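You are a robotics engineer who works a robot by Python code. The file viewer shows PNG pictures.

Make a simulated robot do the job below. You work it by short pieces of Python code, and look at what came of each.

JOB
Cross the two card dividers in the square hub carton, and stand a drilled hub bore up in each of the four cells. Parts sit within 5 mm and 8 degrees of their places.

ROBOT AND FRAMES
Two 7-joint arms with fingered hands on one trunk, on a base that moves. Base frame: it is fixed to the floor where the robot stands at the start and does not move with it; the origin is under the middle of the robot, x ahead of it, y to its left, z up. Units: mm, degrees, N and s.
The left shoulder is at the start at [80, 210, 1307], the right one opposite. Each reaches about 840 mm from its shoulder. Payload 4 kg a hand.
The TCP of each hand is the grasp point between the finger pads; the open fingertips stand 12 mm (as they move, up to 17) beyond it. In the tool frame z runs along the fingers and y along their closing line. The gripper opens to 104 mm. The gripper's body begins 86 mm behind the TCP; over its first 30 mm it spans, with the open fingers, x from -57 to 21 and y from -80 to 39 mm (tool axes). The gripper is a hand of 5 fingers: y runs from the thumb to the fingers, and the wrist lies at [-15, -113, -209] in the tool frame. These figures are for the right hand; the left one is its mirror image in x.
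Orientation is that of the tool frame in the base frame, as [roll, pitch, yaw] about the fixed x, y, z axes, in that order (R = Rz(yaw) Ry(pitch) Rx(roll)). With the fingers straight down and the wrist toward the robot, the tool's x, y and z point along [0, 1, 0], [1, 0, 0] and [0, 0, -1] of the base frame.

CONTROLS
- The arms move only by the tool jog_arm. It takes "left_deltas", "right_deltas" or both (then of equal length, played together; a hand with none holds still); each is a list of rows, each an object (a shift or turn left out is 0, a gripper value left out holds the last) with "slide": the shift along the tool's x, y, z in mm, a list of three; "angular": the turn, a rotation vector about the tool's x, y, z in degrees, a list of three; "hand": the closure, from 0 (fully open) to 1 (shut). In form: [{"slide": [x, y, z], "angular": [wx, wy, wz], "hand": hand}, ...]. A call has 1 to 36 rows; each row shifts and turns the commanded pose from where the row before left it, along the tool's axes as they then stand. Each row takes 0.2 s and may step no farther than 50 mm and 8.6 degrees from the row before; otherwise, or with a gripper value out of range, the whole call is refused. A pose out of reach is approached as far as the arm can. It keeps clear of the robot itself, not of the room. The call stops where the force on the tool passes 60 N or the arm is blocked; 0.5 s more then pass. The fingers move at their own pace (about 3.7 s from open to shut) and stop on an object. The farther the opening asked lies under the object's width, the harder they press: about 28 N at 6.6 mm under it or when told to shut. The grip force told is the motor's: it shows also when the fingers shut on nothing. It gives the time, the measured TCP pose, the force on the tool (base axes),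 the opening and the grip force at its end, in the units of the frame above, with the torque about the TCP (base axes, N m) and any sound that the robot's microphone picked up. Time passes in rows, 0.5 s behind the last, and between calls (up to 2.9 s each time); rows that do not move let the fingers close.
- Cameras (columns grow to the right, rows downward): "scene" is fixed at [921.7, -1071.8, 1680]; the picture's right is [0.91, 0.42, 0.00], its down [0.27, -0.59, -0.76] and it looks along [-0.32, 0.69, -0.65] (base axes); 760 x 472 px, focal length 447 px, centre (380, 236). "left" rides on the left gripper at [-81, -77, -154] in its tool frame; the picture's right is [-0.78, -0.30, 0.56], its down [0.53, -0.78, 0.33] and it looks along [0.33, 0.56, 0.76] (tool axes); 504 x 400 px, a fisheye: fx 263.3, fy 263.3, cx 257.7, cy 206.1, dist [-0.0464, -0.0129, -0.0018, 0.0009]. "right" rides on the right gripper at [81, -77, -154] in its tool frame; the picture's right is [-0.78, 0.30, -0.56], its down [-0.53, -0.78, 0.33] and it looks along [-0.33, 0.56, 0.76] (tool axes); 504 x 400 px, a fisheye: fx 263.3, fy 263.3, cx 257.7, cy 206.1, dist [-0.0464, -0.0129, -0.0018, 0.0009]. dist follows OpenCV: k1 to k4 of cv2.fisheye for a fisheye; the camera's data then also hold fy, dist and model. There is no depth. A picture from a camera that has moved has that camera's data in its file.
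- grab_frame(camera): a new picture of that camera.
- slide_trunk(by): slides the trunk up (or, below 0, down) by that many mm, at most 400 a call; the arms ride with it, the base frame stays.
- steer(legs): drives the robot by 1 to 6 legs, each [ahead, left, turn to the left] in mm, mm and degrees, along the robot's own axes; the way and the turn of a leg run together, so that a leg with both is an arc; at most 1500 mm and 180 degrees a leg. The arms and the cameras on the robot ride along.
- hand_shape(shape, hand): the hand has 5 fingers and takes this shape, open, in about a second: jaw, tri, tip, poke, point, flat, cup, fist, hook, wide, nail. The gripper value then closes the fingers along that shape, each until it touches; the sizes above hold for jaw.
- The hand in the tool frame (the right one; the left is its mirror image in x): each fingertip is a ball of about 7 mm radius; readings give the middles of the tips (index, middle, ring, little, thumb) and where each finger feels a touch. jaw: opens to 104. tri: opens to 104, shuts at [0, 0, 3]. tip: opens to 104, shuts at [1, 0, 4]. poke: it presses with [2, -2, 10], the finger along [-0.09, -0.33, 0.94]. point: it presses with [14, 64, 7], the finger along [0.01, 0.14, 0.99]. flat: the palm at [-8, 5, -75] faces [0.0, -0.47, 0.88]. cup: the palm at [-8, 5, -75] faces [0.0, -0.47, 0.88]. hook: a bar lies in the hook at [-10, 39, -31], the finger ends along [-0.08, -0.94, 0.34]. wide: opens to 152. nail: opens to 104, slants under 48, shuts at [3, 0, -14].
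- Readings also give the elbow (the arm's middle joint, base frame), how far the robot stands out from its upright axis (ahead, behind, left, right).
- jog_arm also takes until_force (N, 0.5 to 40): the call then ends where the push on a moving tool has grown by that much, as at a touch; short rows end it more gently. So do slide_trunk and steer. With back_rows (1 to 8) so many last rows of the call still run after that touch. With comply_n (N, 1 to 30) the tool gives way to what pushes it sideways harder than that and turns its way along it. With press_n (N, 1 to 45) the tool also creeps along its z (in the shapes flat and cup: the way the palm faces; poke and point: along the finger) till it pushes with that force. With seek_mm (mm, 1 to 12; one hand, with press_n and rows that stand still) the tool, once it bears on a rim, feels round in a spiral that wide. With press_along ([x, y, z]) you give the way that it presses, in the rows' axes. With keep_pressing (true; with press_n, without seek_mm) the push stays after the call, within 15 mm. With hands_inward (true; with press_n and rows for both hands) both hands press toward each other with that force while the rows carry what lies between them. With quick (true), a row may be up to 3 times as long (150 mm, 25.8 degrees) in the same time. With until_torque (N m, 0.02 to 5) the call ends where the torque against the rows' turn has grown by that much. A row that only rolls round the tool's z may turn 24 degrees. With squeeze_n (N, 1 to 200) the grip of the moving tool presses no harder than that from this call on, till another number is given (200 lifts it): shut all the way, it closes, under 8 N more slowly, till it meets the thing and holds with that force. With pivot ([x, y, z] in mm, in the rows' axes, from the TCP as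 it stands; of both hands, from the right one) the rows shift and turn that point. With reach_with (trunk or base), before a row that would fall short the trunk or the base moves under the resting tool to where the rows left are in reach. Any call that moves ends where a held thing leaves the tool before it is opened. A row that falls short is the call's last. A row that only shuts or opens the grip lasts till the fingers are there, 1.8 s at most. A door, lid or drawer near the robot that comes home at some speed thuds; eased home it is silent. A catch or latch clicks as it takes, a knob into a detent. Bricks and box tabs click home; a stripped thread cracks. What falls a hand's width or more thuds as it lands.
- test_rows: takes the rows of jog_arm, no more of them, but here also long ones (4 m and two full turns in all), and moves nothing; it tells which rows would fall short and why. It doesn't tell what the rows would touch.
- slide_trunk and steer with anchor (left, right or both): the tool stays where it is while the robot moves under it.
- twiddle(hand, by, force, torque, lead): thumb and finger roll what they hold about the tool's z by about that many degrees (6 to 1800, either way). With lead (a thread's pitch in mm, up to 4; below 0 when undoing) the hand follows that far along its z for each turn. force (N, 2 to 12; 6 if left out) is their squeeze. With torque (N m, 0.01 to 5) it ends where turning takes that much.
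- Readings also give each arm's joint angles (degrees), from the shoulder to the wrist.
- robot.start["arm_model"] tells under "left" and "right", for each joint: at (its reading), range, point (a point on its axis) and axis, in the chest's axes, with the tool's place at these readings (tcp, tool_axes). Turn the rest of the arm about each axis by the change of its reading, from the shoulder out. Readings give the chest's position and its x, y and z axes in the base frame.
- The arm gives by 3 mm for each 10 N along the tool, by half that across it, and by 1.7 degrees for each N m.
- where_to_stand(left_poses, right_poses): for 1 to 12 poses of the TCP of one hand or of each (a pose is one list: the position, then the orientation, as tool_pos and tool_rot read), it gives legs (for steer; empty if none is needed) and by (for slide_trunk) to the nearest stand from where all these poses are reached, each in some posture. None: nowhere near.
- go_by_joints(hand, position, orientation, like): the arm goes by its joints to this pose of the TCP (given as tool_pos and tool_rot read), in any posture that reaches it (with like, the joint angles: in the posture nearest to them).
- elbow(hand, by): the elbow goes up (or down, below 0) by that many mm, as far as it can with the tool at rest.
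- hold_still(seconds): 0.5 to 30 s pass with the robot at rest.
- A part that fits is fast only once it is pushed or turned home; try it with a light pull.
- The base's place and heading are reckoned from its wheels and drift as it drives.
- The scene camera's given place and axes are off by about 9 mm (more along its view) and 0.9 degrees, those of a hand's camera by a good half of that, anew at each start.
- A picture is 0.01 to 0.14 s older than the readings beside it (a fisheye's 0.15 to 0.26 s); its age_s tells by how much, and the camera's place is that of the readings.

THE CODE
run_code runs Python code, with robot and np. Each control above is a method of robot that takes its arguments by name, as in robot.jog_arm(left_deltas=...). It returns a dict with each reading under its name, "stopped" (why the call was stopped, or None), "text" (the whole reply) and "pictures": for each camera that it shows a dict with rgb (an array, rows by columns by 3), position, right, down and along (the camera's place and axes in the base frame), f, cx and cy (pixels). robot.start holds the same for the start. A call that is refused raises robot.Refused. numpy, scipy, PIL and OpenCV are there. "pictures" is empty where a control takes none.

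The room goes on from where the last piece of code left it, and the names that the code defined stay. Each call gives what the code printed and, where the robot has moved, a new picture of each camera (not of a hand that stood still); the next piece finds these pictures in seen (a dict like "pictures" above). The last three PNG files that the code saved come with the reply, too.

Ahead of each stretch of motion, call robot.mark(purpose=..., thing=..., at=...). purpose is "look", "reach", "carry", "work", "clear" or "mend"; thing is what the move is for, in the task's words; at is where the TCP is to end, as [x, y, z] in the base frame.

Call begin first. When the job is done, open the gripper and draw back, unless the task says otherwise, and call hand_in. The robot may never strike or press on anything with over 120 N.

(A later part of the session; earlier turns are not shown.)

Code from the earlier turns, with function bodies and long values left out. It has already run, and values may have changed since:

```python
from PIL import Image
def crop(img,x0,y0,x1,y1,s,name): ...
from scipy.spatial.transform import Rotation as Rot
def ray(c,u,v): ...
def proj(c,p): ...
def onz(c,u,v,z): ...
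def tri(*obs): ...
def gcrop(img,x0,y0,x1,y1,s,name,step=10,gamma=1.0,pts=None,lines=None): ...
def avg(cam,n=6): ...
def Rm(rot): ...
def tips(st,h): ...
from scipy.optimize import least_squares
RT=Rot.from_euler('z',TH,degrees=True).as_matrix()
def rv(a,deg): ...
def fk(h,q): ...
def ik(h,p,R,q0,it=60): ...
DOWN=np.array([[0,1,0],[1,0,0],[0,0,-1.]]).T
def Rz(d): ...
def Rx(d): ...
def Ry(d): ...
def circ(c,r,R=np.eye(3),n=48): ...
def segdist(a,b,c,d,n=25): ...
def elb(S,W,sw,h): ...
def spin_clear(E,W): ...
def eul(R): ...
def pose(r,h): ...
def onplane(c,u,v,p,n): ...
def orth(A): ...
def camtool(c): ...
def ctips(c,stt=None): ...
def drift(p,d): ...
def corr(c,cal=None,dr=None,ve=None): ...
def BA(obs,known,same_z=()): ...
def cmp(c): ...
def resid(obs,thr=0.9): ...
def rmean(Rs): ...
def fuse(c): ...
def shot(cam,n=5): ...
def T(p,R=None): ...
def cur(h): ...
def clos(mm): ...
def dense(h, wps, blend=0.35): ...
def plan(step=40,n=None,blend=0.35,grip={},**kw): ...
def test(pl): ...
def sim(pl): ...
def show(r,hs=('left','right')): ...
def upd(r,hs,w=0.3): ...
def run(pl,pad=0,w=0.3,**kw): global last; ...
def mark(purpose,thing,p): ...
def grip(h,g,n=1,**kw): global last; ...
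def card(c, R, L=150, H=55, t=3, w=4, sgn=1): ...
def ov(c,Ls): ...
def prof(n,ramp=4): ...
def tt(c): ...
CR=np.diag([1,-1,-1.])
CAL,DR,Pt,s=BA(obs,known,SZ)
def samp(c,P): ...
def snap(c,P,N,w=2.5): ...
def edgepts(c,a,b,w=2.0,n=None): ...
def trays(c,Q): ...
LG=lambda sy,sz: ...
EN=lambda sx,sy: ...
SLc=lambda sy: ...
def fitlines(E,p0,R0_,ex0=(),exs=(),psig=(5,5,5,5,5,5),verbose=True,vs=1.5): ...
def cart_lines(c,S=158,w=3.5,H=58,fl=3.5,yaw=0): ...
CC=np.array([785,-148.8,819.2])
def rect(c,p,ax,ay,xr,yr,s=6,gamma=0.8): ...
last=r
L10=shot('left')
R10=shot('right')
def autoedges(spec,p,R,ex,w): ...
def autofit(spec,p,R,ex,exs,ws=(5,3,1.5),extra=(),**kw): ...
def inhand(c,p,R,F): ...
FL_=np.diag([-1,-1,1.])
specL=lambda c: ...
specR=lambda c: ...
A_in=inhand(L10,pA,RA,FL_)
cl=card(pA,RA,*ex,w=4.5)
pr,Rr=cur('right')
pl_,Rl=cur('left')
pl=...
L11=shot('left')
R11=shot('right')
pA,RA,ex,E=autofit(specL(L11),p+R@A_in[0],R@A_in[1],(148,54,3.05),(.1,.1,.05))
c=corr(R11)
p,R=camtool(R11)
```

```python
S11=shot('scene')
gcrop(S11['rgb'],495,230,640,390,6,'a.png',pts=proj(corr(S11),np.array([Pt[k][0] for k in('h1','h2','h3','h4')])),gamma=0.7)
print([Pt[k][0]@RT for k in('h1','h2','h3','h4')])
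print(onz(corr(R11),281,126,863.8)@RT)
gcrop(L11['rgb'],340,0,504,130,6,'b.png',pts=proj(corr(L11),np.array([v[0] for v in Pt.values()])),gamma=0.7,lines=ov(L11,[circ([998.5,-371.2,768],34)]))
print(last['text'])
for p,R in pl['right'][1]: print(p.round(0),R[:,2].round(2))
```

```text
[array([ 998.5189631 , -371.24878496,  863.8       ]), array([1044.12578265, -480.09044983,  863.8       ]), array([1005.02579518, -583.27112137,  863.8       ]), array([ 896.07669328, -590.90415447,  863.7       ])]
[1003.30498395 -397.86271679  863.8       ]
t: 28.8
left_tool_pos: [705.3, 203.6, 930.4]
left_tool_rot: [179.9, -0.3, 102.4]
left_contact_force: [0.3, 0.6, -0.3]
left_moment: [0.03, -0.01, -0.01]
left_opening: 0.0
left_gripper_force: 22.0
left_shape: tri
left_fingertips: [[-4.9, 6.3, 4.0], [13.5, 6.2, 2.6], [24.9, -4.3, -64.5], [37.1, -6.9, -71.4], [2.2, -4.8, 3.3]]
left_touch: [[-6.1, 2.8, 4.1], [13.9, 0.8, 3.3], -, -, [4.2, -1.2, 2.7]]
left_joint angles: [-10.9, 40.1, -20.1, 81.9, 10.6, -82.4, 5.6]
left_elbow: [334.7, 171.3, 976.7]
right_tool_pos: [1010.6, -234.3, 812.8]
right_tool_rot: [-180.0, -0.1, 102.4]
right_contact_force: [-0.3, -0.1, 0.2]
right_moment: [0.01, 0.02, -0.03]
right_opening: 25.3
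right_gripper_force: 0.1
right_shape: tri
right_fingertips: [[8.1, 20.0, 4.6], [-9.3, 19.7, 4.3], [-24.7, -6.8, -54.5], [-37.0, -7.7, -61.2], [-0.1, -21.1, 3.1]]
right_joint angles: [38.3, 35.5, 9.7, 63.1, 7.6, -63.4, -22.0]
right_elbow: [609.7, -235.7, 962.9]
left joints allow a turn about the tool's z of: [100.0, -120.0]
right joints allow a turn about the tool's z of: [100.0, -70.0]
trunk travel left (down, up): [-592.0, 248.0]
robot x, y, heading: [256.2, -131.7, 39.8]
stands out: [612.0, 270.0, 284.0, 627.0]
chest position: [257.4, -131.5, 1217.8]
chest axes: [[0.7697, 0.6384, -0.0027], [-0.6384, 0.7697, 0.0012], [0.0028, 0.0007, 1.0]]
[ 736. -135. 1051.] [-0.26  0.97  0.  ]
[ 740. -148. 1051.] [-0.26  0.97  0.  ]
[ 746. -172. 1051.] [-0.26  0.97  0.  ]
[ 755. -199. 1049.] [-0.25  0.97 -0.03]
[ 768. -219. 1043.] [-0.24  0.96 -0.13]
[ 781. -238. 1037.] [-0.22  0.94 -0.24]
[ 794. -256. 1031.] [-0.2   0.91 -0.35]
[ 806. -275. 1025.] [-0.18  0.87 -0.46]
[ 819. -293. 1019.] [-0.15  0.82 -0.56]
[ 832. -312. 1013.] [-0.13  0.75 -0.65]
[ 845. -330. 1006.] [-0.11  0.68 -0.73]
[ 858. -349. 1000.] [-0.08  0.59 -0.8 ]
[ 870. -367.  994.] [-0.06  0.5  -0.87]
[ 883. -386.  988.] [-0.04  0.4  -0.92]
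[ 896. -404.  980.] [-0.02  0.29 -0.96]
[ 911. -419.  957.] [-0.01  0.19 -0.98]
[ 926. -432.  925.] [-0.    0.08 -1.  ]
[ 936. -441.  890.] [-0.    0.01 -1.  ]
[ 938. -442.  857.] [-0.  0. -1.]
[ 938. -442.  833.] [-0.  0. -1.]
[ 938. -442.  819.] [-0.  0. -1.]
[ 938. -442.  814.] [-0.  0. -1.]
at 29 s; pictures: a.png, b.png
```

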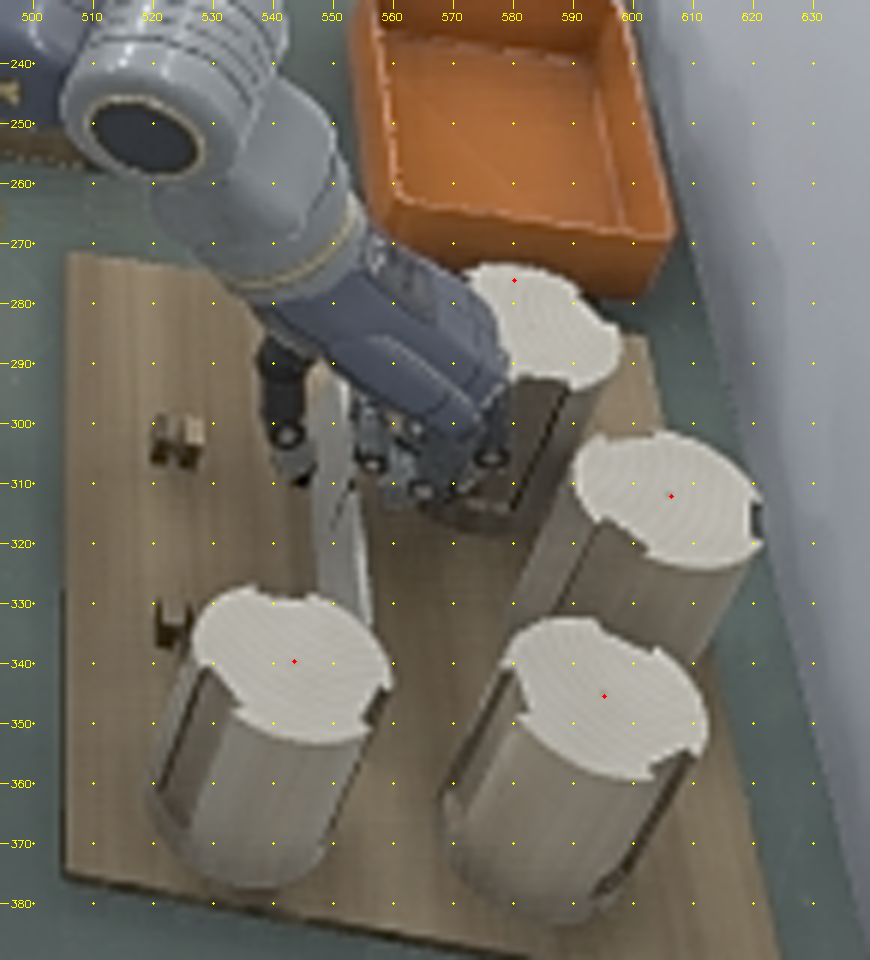

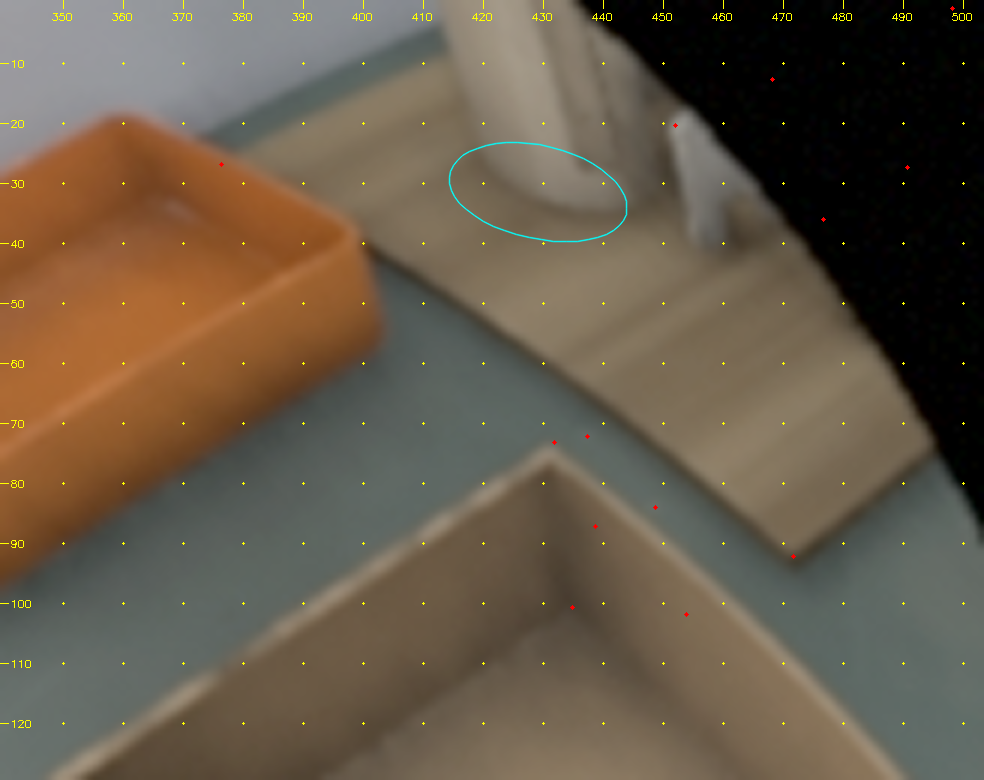

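```python
c=corr(R11);p,R=camtool(R11)
for u,v in [(220,226.3),(250,245),(275,260.3)]: print((R.T@(onz(c,u,v,823.2)-p)).round(1))
p,R=cur('right')
pl=plan(right=[(p+[-0.8,0,0],R)],n=1,grip={'right':1.0})
r=run(pl,pad=6,squeeze_n=12)
R12=shot('right');L12=shot('left')
gcrop(R12['rgb'],170,170,310,300,7,'a.png',lines=ov(R12,card([936.3,-463.7,795.5],Rz(90))),gamma=0.8)
print(np.abs(L12['rgb'][150:280,250:380].astype(float)-L11['rgb'][150:280,250:380]).max())
```

```text
[39.6 -1.1 -9.6]
[15.1 -0.9 -9.7]
[-7.5 -0.9 -9.7]
t 31.5 stopped None chest z 1217.8
right pos [ 938.4 -442.1  815. ] trk [ 937.  -441.9  813.6] drot [-0.  -0.   0.2] F [ 0.3  0.  -0.2] M [ 0.01 -0.02  0.  ] open 0.0 gf 12.4 
   q [38.2, 35.3, 9.7, 63.6, 7.5, -63.5, -21.9] elb [ 545. -358.  962.] tips [[8.7, 3.3, 4.2], [-8.5, 4.9, 2.9], [0.6, -8.9, 2.4]]
  * left_mean force [-0.08, -0.11, -0.06]
  * left_touch [None, [11.0, 6.0, 2.8], None, None, [13.9, 10.2, -2.7]]
  * right_mean force [0.57, 0.18, 0.0]
  * right_touch [[8.0, -0.2, 3.8], [-7.5, 0.3, 2.1], None, None, [-0.5, -2.8, 1.7]]
  * right joints allow a turn about the tool's z of [100.0, -70.0]
174.0
at 32 s; pictures: scene, right, a.png
```

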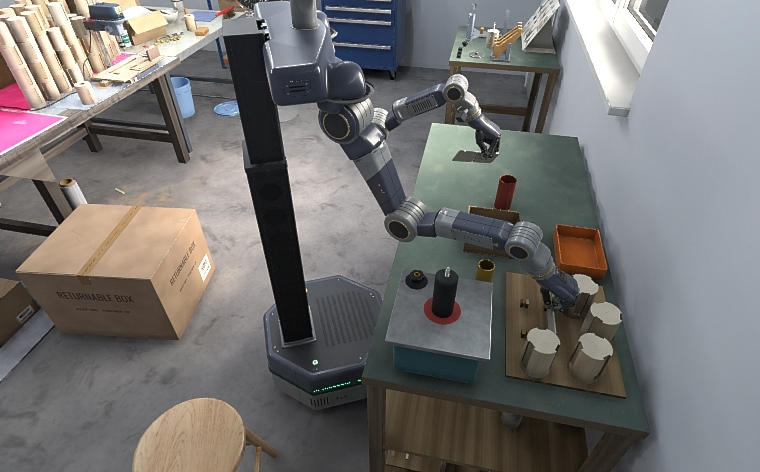

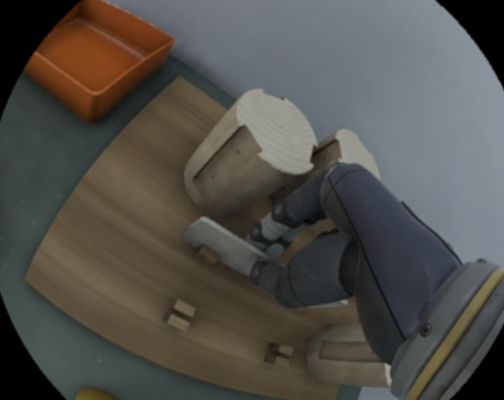

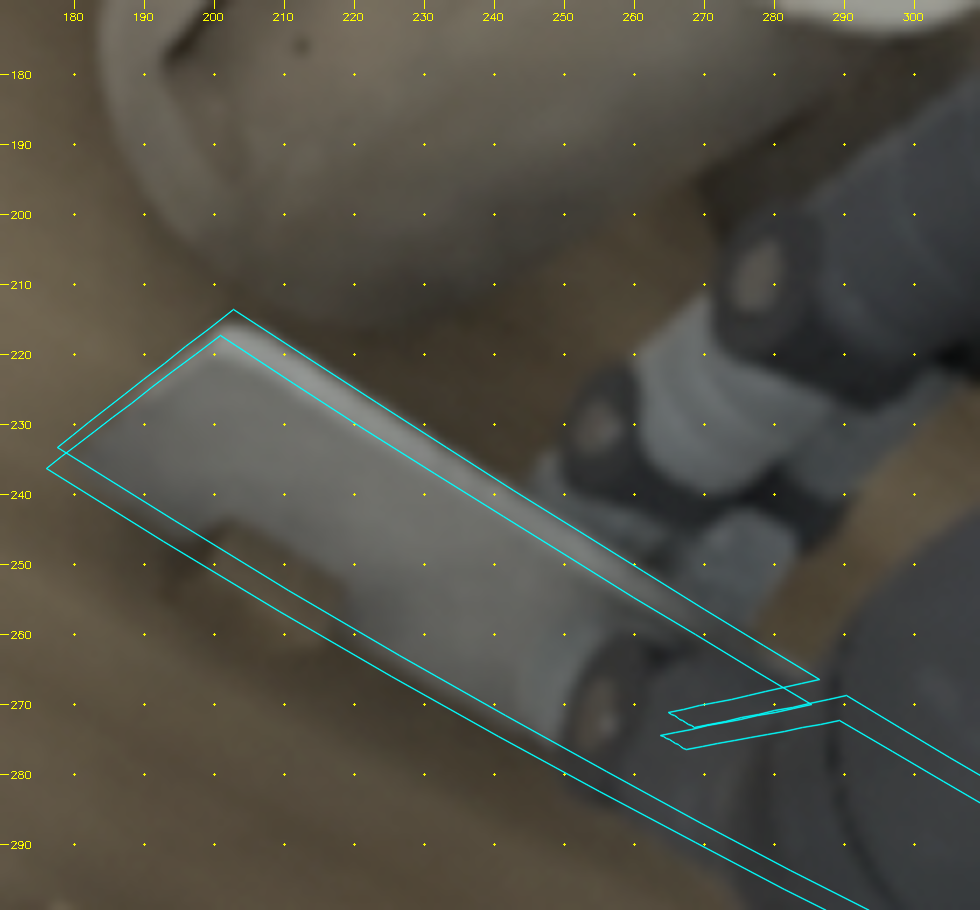

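```python
print(last['text'])
Image.fromarray(L12['rgb']).resize((1008,800),Image.BICUBIC).save('a.png')
f=robot.grab_frame(camera='left');print(f['text'])
L13=shot('left');S13=shot('scene')
Image.fromarray(L13['rgb']).resize((1008,800),Image.BICUBIC).save('b.png')
gcrop(S13['rgb'],430,100,540,210,9,'c.png',gamma=0.7)
```

```text
t: 31.5
left_tool_pos: [705.4, 203.5, 930.4]
left_tool_rot: [179.9, -0.3, 102.4]
left_contact_force: [0.2, 0.0, -0.5]
left_mean force: [-0.08, -0.11, -0.06]
left_moment: [0.0, -0.04, -0.03]
left_opening: 0.0
left_gripper_force: 21.9
left_shape: tri
left_fingertips: [[-5.8, -7.2, -2.8], [6.9, 7.6, 4.1], [24.9, -4.3, -64.5], [37.1, -6.9, -71.4], [16.9, 7.8, -5.3]]
left_touch: [-, [11.0, 6.0, 2.8], -, -, [13.9, 10.2, -2.7]]
left_joint angles: [-10.9, 40.1, -20.0, 82.0, 10.6, -82.4, 5.6]
left_elbow: [334.7, 171.3, 976.7]
right_tool_pos: [1010.4, -234.6, 815.0]
right_tool_rot: [-180.0, 0.0, 102.4]
right_contact_force: [0.3, 0.1, -0.2]
right_mean force: [0.57, 0.18, 0.0]
right_moment: [0.01, -0.02, 0.0]
right_opening: 0.0
right_gripper_force: 12.4
right_shape: tri
right_fingertips: [[8.7, 3.3, 4.2], [-8.5, 4.9, 2.9], [-25.4, -5.0, -64.8], [-36.6, -6.5, -70.2], [0.6, -8.9, 2.4]]
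right_touch: [[8.0, -0.2, 3.8], [-7.5, 0.3, 2.1], -, -, [-0.5, -2.8, 1.7]]
right_joint angles: [38.2, 35.3, 9.7, 63.6, 7.5, -63.5, -21.9]
right_elbow: [608.1, -234.8, 962.1]
right joints allow a turn about the tool's z of: [100.0, -70.0]
trunk travel left (down, up): [-592.0, 248.0]
robot x, y, heading: [256.2, -131.7, 39.8]
stands out: [612.0, 270.0, 284.0, 627.0]
chest position: [257.6, -131.5, 1217.8]
chest axes: [[0.7697, 0.6384, -0.0028], [-0.6384, 0.7697, 0.0013], [0.003, 0.0008, 1.0]]
taken
at 32 s; pictures: a.png, b.png, c.png
```

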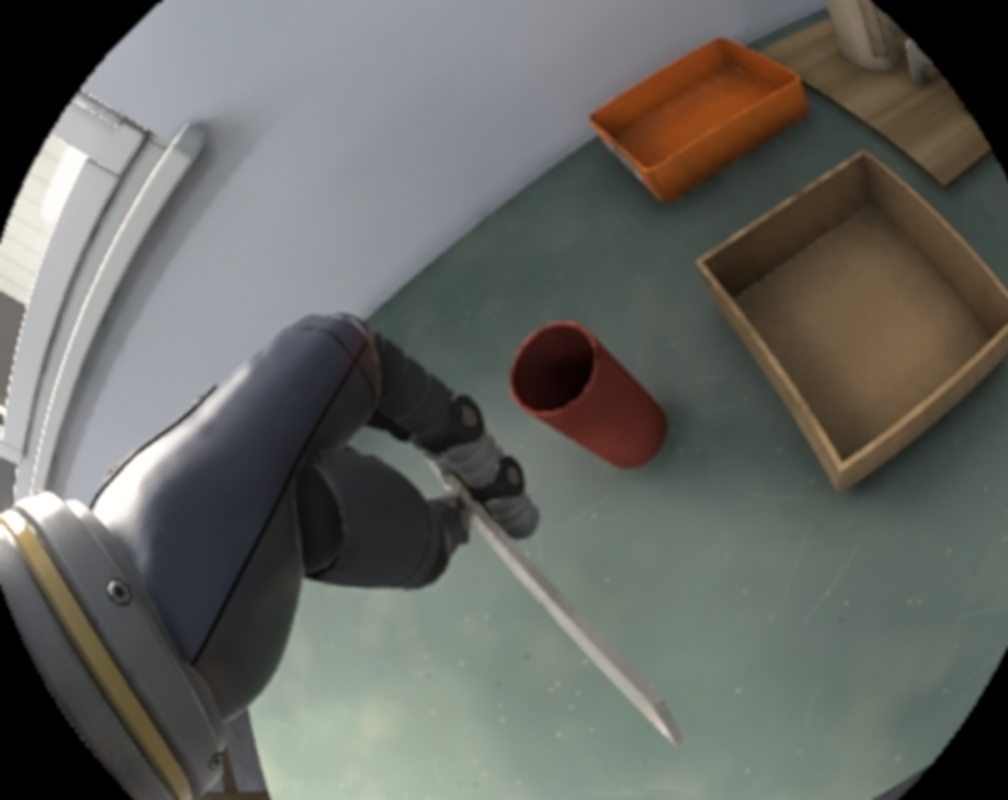

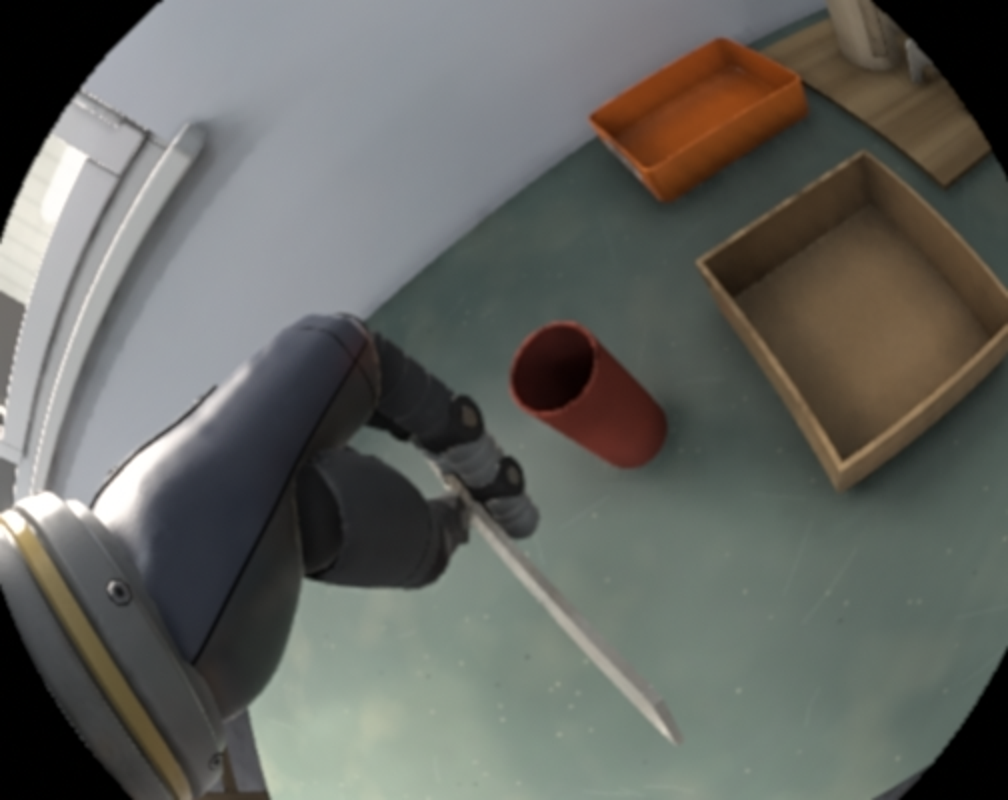

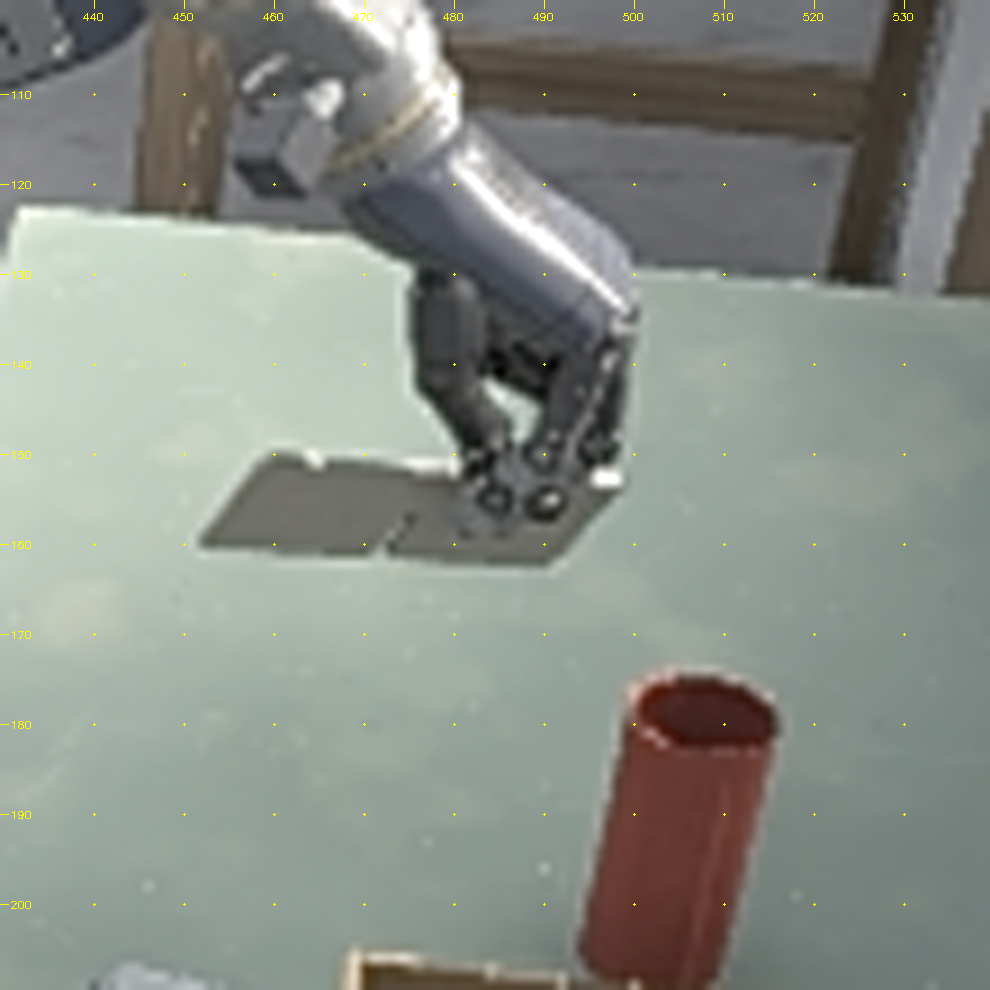

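```python
r=robot.hold_still(seconds=1.0);last=r;show(r)
L14=shot('left');S14=shot('scene')
print(np.abs(L14['rgb'].astype(float)-L13['rgb']).max())
gcrop(L14['rgb'],190,190,370,390,5,'a.png',gamma=0.7)
```

```text
t 32.5 stopped None chest z 1217.8
left pos [732.4  50.4 930.4] trk [730.7  50.2 930.1] drot [ 0.2 -0.1  0.2] F [ 0.5 -0.9  0.1] M [-0.   -0.01 -0.03] open 0.0 gf 21.7 
   q [-10.9, 40.1, -20.0, 82.0, 10.6, -82.4, 5.6] elb [363.  97. 977.] tips [[-5.8, -7.2, -2.8], [6.9, 7.6, 4.1], [16.9, 7.8, -5.3]]
right pos [ 938.4 -442.1  815. ] trk [ 937.4 -442.   814. ] drot [-0.  -0.   0.1] F [ 1.1 -0.4 -0.3] M [ 0.   -0.03 -0.01] open 0.0 gf 12.4 
   q [38.2, 35.3, 9.7, 63.6, 7.5, -63.5, -21.9] elb [ 545. -358.  962.] tips [[8.7, 3.3, 4.2], [-8.5, 4.9, 2.9], [0.6, -8.9, 2.4]]
  * left_mean force [-0.18, 0.16, 0.05]
  * left_touch [None, [10.4, 6.1, 3.5], None, None, [13.5, 9.9, -3.2]]
  * right_mean force [0.73, 0.15, 0.21]
  * right_touch [[8.8, 0.2, 4.8], [-8.1, 0.5, 2.8], None, None, [-0.8, -2.6, 1.7]]
37.0
at 33 s; pictures: scene, a.png
```

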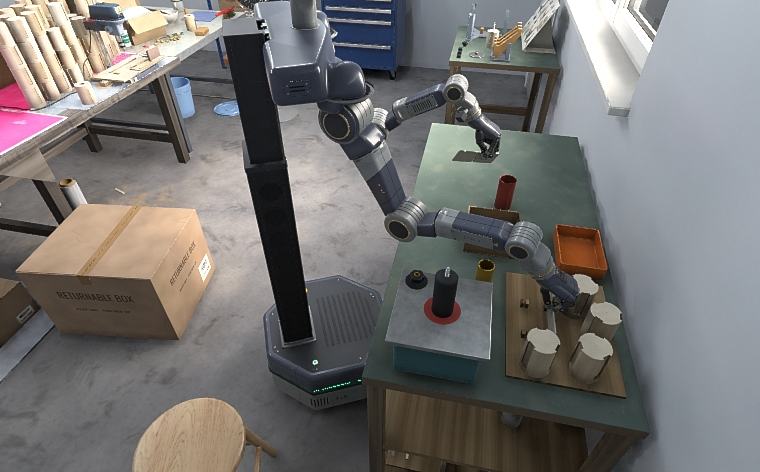

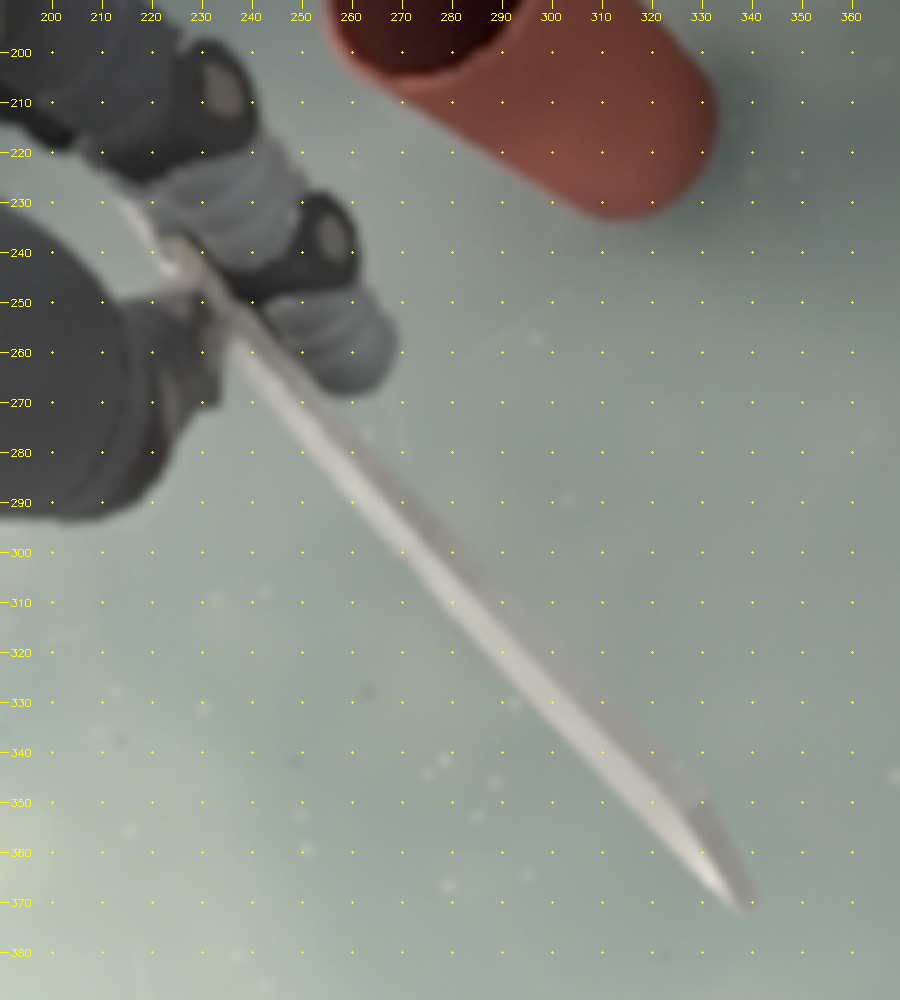

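```python
for c in (L13,L14):
    print(edgepts(c,(245,272),(330,366.5),w=3).mean(0),edgepts(c,(310,345),(330,366.5),w=3).mean(0),edgepts(c,(338,373),(341,371),w=3).mean(0))
for c in (S13,S14):
    print(edgepts(c,(454,160.3),(470,161.3)).mean(0),edgepts(c,(475,161.5),(489,162.3)).mean(0),edgepts(c,(453,157.5),(457.5,152)).mean(0))
p,R=tt(L14)
def fitpts(PO,p0,R0_,prior=None):
    def f(x):
        Rr=R0_@Rot.from_rotvec(x[3:]).as_matrix();pp=p0+x[:3]
        r=[(proj(corr(c),RT@(pp+Rr@np.array(a,float)))[0]-uv)/s for c,a,uv,s in PO]
        if prior: r.append(prior(pp,Rr))
        return np.concatenate(r)
    s=least_squares(f,np.zeros(6));print(s.fun.round(1));return p0+s.x[:3],R0_@Rot.from_rotvec(s.x[3:]).as_matrix()
R0g=R@orth(np.array([[0,-1,0],[0.7,0,-0.7],[0.7,0,0.7]]).T)
PO=[(S14,(75,0,-27),(459,149.5),.7),(S14,(75,0,27),(451,160),.7),(S14,(-75,0,27),(491,162.5),.7),(S14,(-75,0,-27),(499,152.5),1),(S14,(0,0,27),(471.7,161.3),.7),(L14,(75,0,-27),(340.5,373.5),1),(L14,(75,-1.5,27),(322,341),3)]
pA,RA=fitpts(PO,p+R@[20,-20,10],R0g,lambda pp,Rr:np.array([(p+R@[12,8,0]-pp)@Rr[:,1]]))
print(R.T@(pA-p),'\n',(R.T@RA).round(2),'pinch in card',RA.T@(p+R@[12,8,0]-pA))
cl=card(pA,RA,150,54,3)
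gcrop(L14['rgb'],190,190,370,390,5,'a.png',gamma=0.7,lines=ov(L14,cl))
gcrop(S14['rgb'],440,130,510,180,14,'c.png',gamma=0.7,lines=ov(S14,cl))
```

```text
[287.09816151 319.61144203] [320.24406225 355.52296535] [340.16679497 371.37519246]
[287.09993172 319.60984977] [320.24406225 355.52296535] [340.16679497 371.37519246]
[461.98378165 161.05949367] [481.98288506 162.1995114 ] [455.19840285 154.70778415]
[461.98378165 161.05949367] [481.98288506 162.1995114 ] [455.19840285 154.70778415]
[-6.1  2.  -1.4  2.2  3.2 -2.7  0.3 -2.3  0.2 -0.3 -2.6 -3.   7.3 11.
  1.5]
[ -3.32920087 -29.12340659  -0.31883089] 
 [[-0.37  0.88  0.31]
 [-0.93 -0.32 -0.2 ]
 [-0.08 -0.36  0.93]] pinch in card [-40.05737714   1.50420085  -2.52532892]
at 33 s; pictures: a.png, c.png
```

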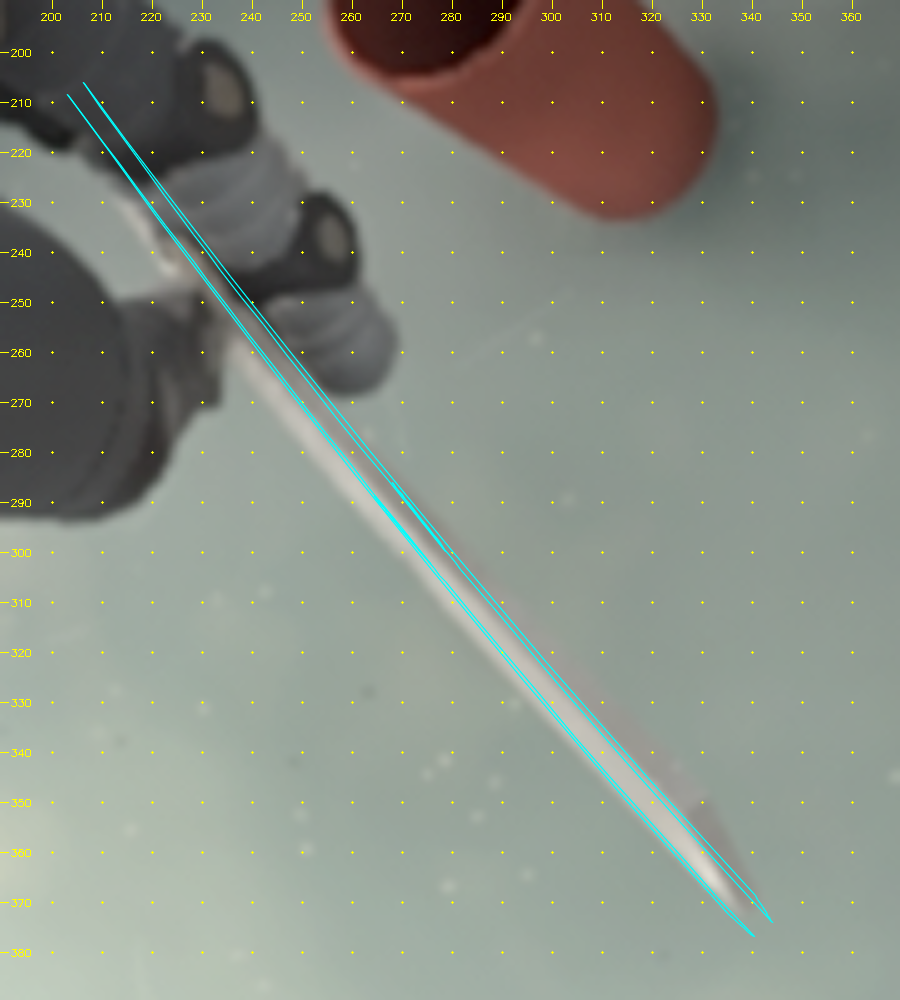

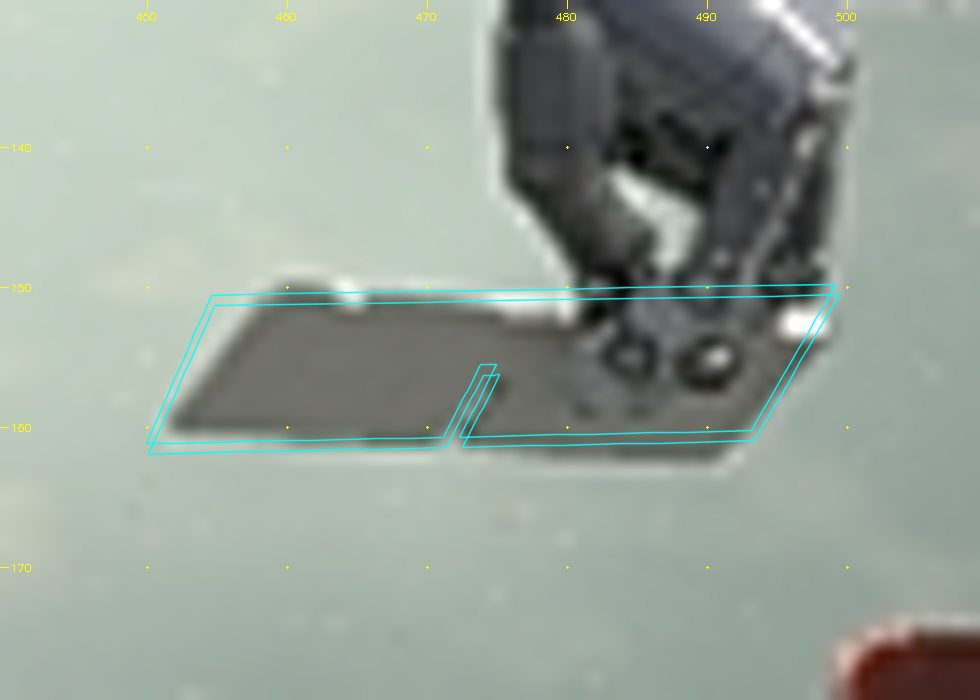

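```python
E=[(L14,edgepts(L14,(240,266),(332,369)),LG(1,-1)),(L14,edgepts(L14,(250,272),(332,363),w=1.5),LG(-1,-1)),(L14,np.array([[262,278.5],[290,308],[320,338.5]]),LG(-1,1)),(L14,np.array([[332,352],[340,366]]),EN(1,-1)),
(S14,np.vstack([edgepts(S14,(454,160.3),(470,161.3)),edgepts(S14,(475,161.5),(489,162.3))]),LG(-1,1)),(S14,edgepts(S14,(453,157.5),(457.5,152)),EN(1,0)),(S14,edgepts(S14,(492.5,160.5),(497.5,155)),EN(-1,-1)),(S14,edgepts(S14,(467,151.5),(479,152.5)),LG(-1,-1))]
for g in ([[0,-1,0],[0.7,0,-0.7],[0.7,0,0.7]],[[-.4,-.9,-.2],[0.7,-.2,-0.5],[0.5,-.3,0.8]]):
    pA,RA,ex=fitlines(E,p+R@[15,-25,10],R@orth(np.array(g).T),(150,54,3),(.3,.3,.1),psig=(50,)*6,vs=4)
    print(R.T@(pA-p),'\n',(R.T@RA).round(2),'pinch in card',RA.T@(p+R@[12,8,0]-pA),'tips',[(RA.T@(p+R@t-pA)).round(0) for t in last['left_fingertips']])
cl=card(pA,RA,150,54,3)
gcrop(L14['rgb'],190,190,370,390,5,'a.png',gamma=0.7,lines=ov(L14,cl))
gcrop(S14['rgb'],440,130,510,180,14,'c.png',gamma=0.7,lines=ov(S14,cl),pts=proj(corr(S14),ctips(L14)))
```

```text
fit [-7.43, -7.14, -4.39, 30.58, 25.02, -17.39, 149.94, 53.44, 2.96, 8.51, -9.79, -0.55] 
 sd [3.75, 2.23, 5.11, 0.32, 1.13, 0.23, 0.31, 0.9, 0.1, 3.79, 7.18, 3.64] 
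 res [(-0.03, 0.17), (0.23, 0.67), (-0.19, 0.21), (2.87, 3.47), (0.3, 0.16), (-0.13, 0.31), (0.22, 0.39), (-1.05, 0.35)]
[  6.84216447 -17.5656146   11.9435324 ] 
 [[-0.45  0.88  0.16]
 [-0.87 -0.39 -0.32]
 [-0.22 -0.28  0.93]] pinch in card [-21.83300312  -1.99243879 -18.49870391] tips [array([ -0., -11., -19.]), array([-20.,  -7., -15.]), array([ -3.,  32., -73.]), array([ -5.,  46., -76.]), array([-23.,   4., -23.])]
fit [-4.01, -9.22, -4.94, 19.52, 5.16, -3.09, 149.94, 53.44, 2.96, 8.5, -9.8, -0.56] 
 sd [4.5, 1.28, 4.83, 0.27, 1.15, 0.14, 0.31, 0.9, 0.1, 3.8, 7.18, 3.64] 
 res [(-0.03, 0.17), (0.23, 0.67), (-0.19, 0.21), (2.87, 3.47), (0.3, 0.16), (-0.13, 0.31), (0.22, 0.39), (-1.05, 0.35)]
[  6.83953943 -17.57314632  11.94501742] 
 [[-0.45  0.88  0.16]
 [-0.87 -0.39 -0.32]
 [-0.22 -0.28  0.93]] pinch in card [-21.83774303  -1.99313176 -18.50513476] tips [array([ -0., -11., -19.]), array([-20.,  -7., -15.]), array([ -3.,  32., -73.]), array([ -5.,  46., -76.]), array([-23.,   4., -23.])]
at 33 s; pictures: a.png, c.png
```

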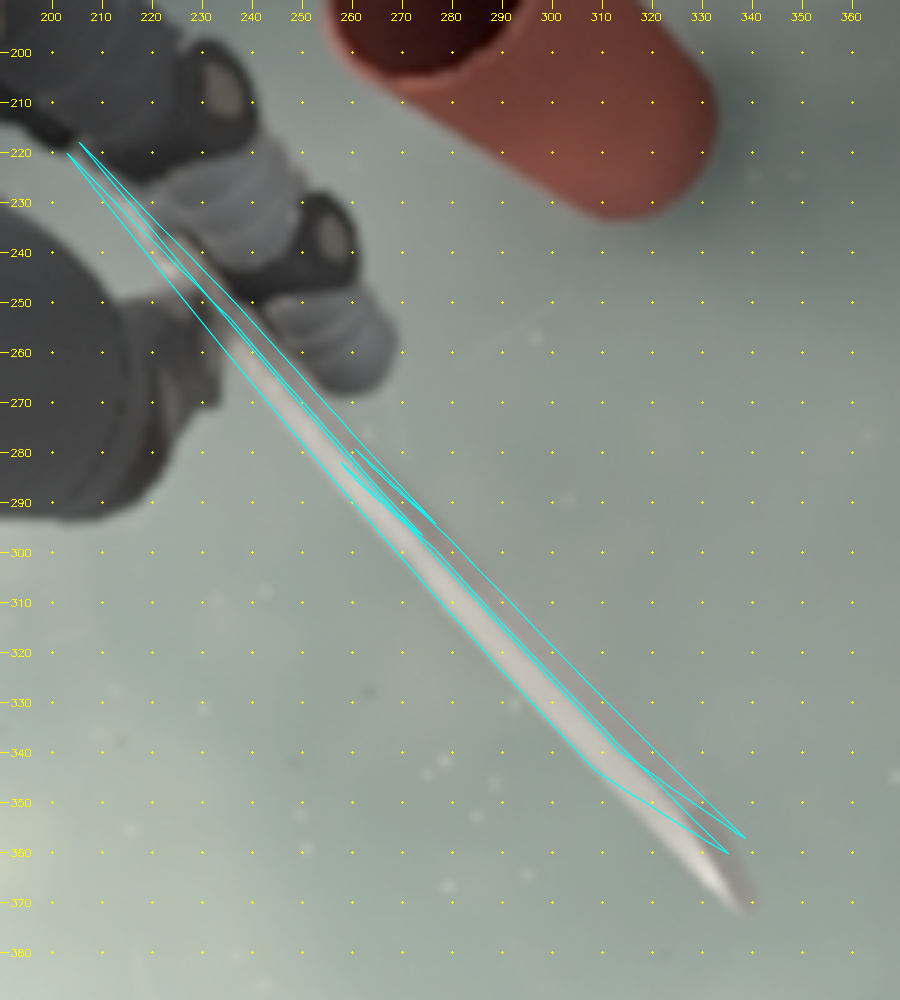

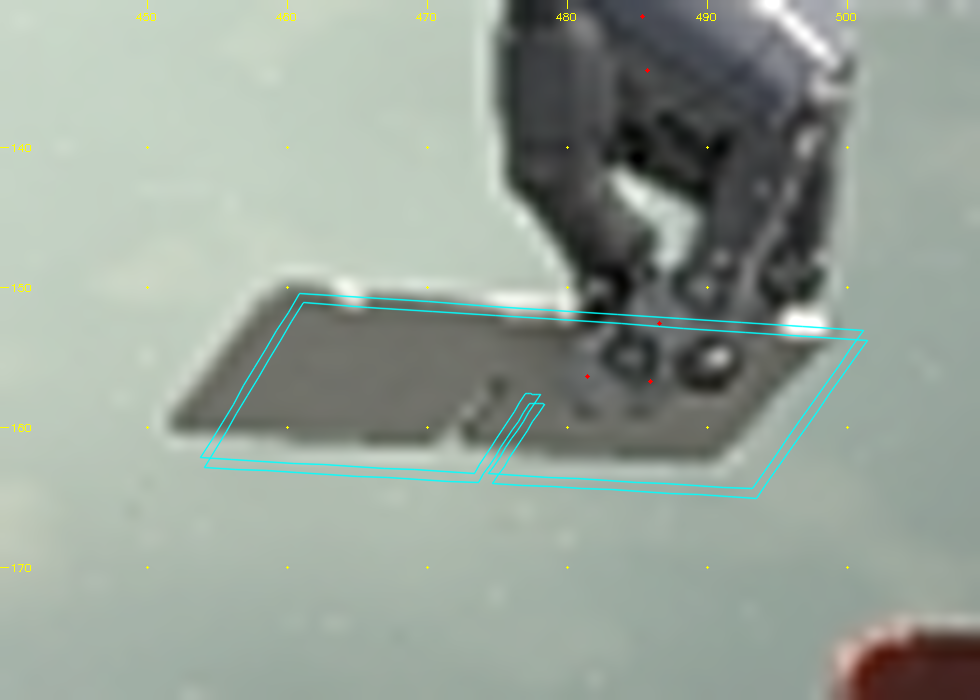

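```python
p,R=cur('right')
RB=Rz(90)@DOWN
mark('carry','second card divider',[763.5,-149,810])
pl=plan(right=[(p+[0,0,125],R),([775,-170,945],Rz(80)@DOWN),([763.5,-149,885],RB)]);sim(pl);test(pl)
r=run(pl)
R15=shot('right');L15=shot('left');S15=shot('scene')
p,R=tt(R15)
cl=card(p+R@[-21.5,-1,18.5],R@CR,150,54,3)
gcrop(R15['rgb'],130,150,350,370,5,'a.png',lines=ov(R15,cl+cart_lines(CC)),gamma=0.7)
gcrop(L15['rgb'],330,50,504,250,6,'b.png',lines=ov(L15,cl+cart_lines(CC)),gamma=0.7)
```

```text
right 21 rows q [  21.   30.   -6.   85.   40. -103.  -65.] elbow [ 522. -320.  948.] wrist [ 778. -262. 1094.] spindle 90 err 0.0
every row is in reach
right fingertips at the last pose, as now bent (base frame): [[768.0, 17.0, 881.0], [785.0, 21.0, 882.0], [803.0, 16.0, 951.0], [815.0, 18.0, 956.0], [780.0, 6.0, 883.0]]
t 37.2 stopped None chest z 1217.8
right pos [ 763.5 -150.6  883. ] trk [ 763.5 -149.   885. ] drot [-0.2  0.1 -0.3] F [-0.6  1.   0.1] M [0.   0.   0.02] open 0.0 gf 11.6 
   q [21.2, 29.7, -5.4, 86.2, 39.9, -103.3, -64.6] elb [ 522. -319.  947.] tips [[8.7, 3.3, 4.2], [-9.1, 5.3, 4.2], [0.6, -8.9, 2.4]]
  * left_touch [None, [10.8, 5.5, 2.4], None, None, [13.2, 9.2, -2.7]]
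  * right_touch [[8.3, -0.8, 4.2], [-8.9, 0.6, 4.7], None, None, [-0.1, -3.1, 3.8]]
  * right joints allow a turn about the tool's z of [260.0, -140.0]
at 37 s; pictures: scene, right, a.png, b.png
```

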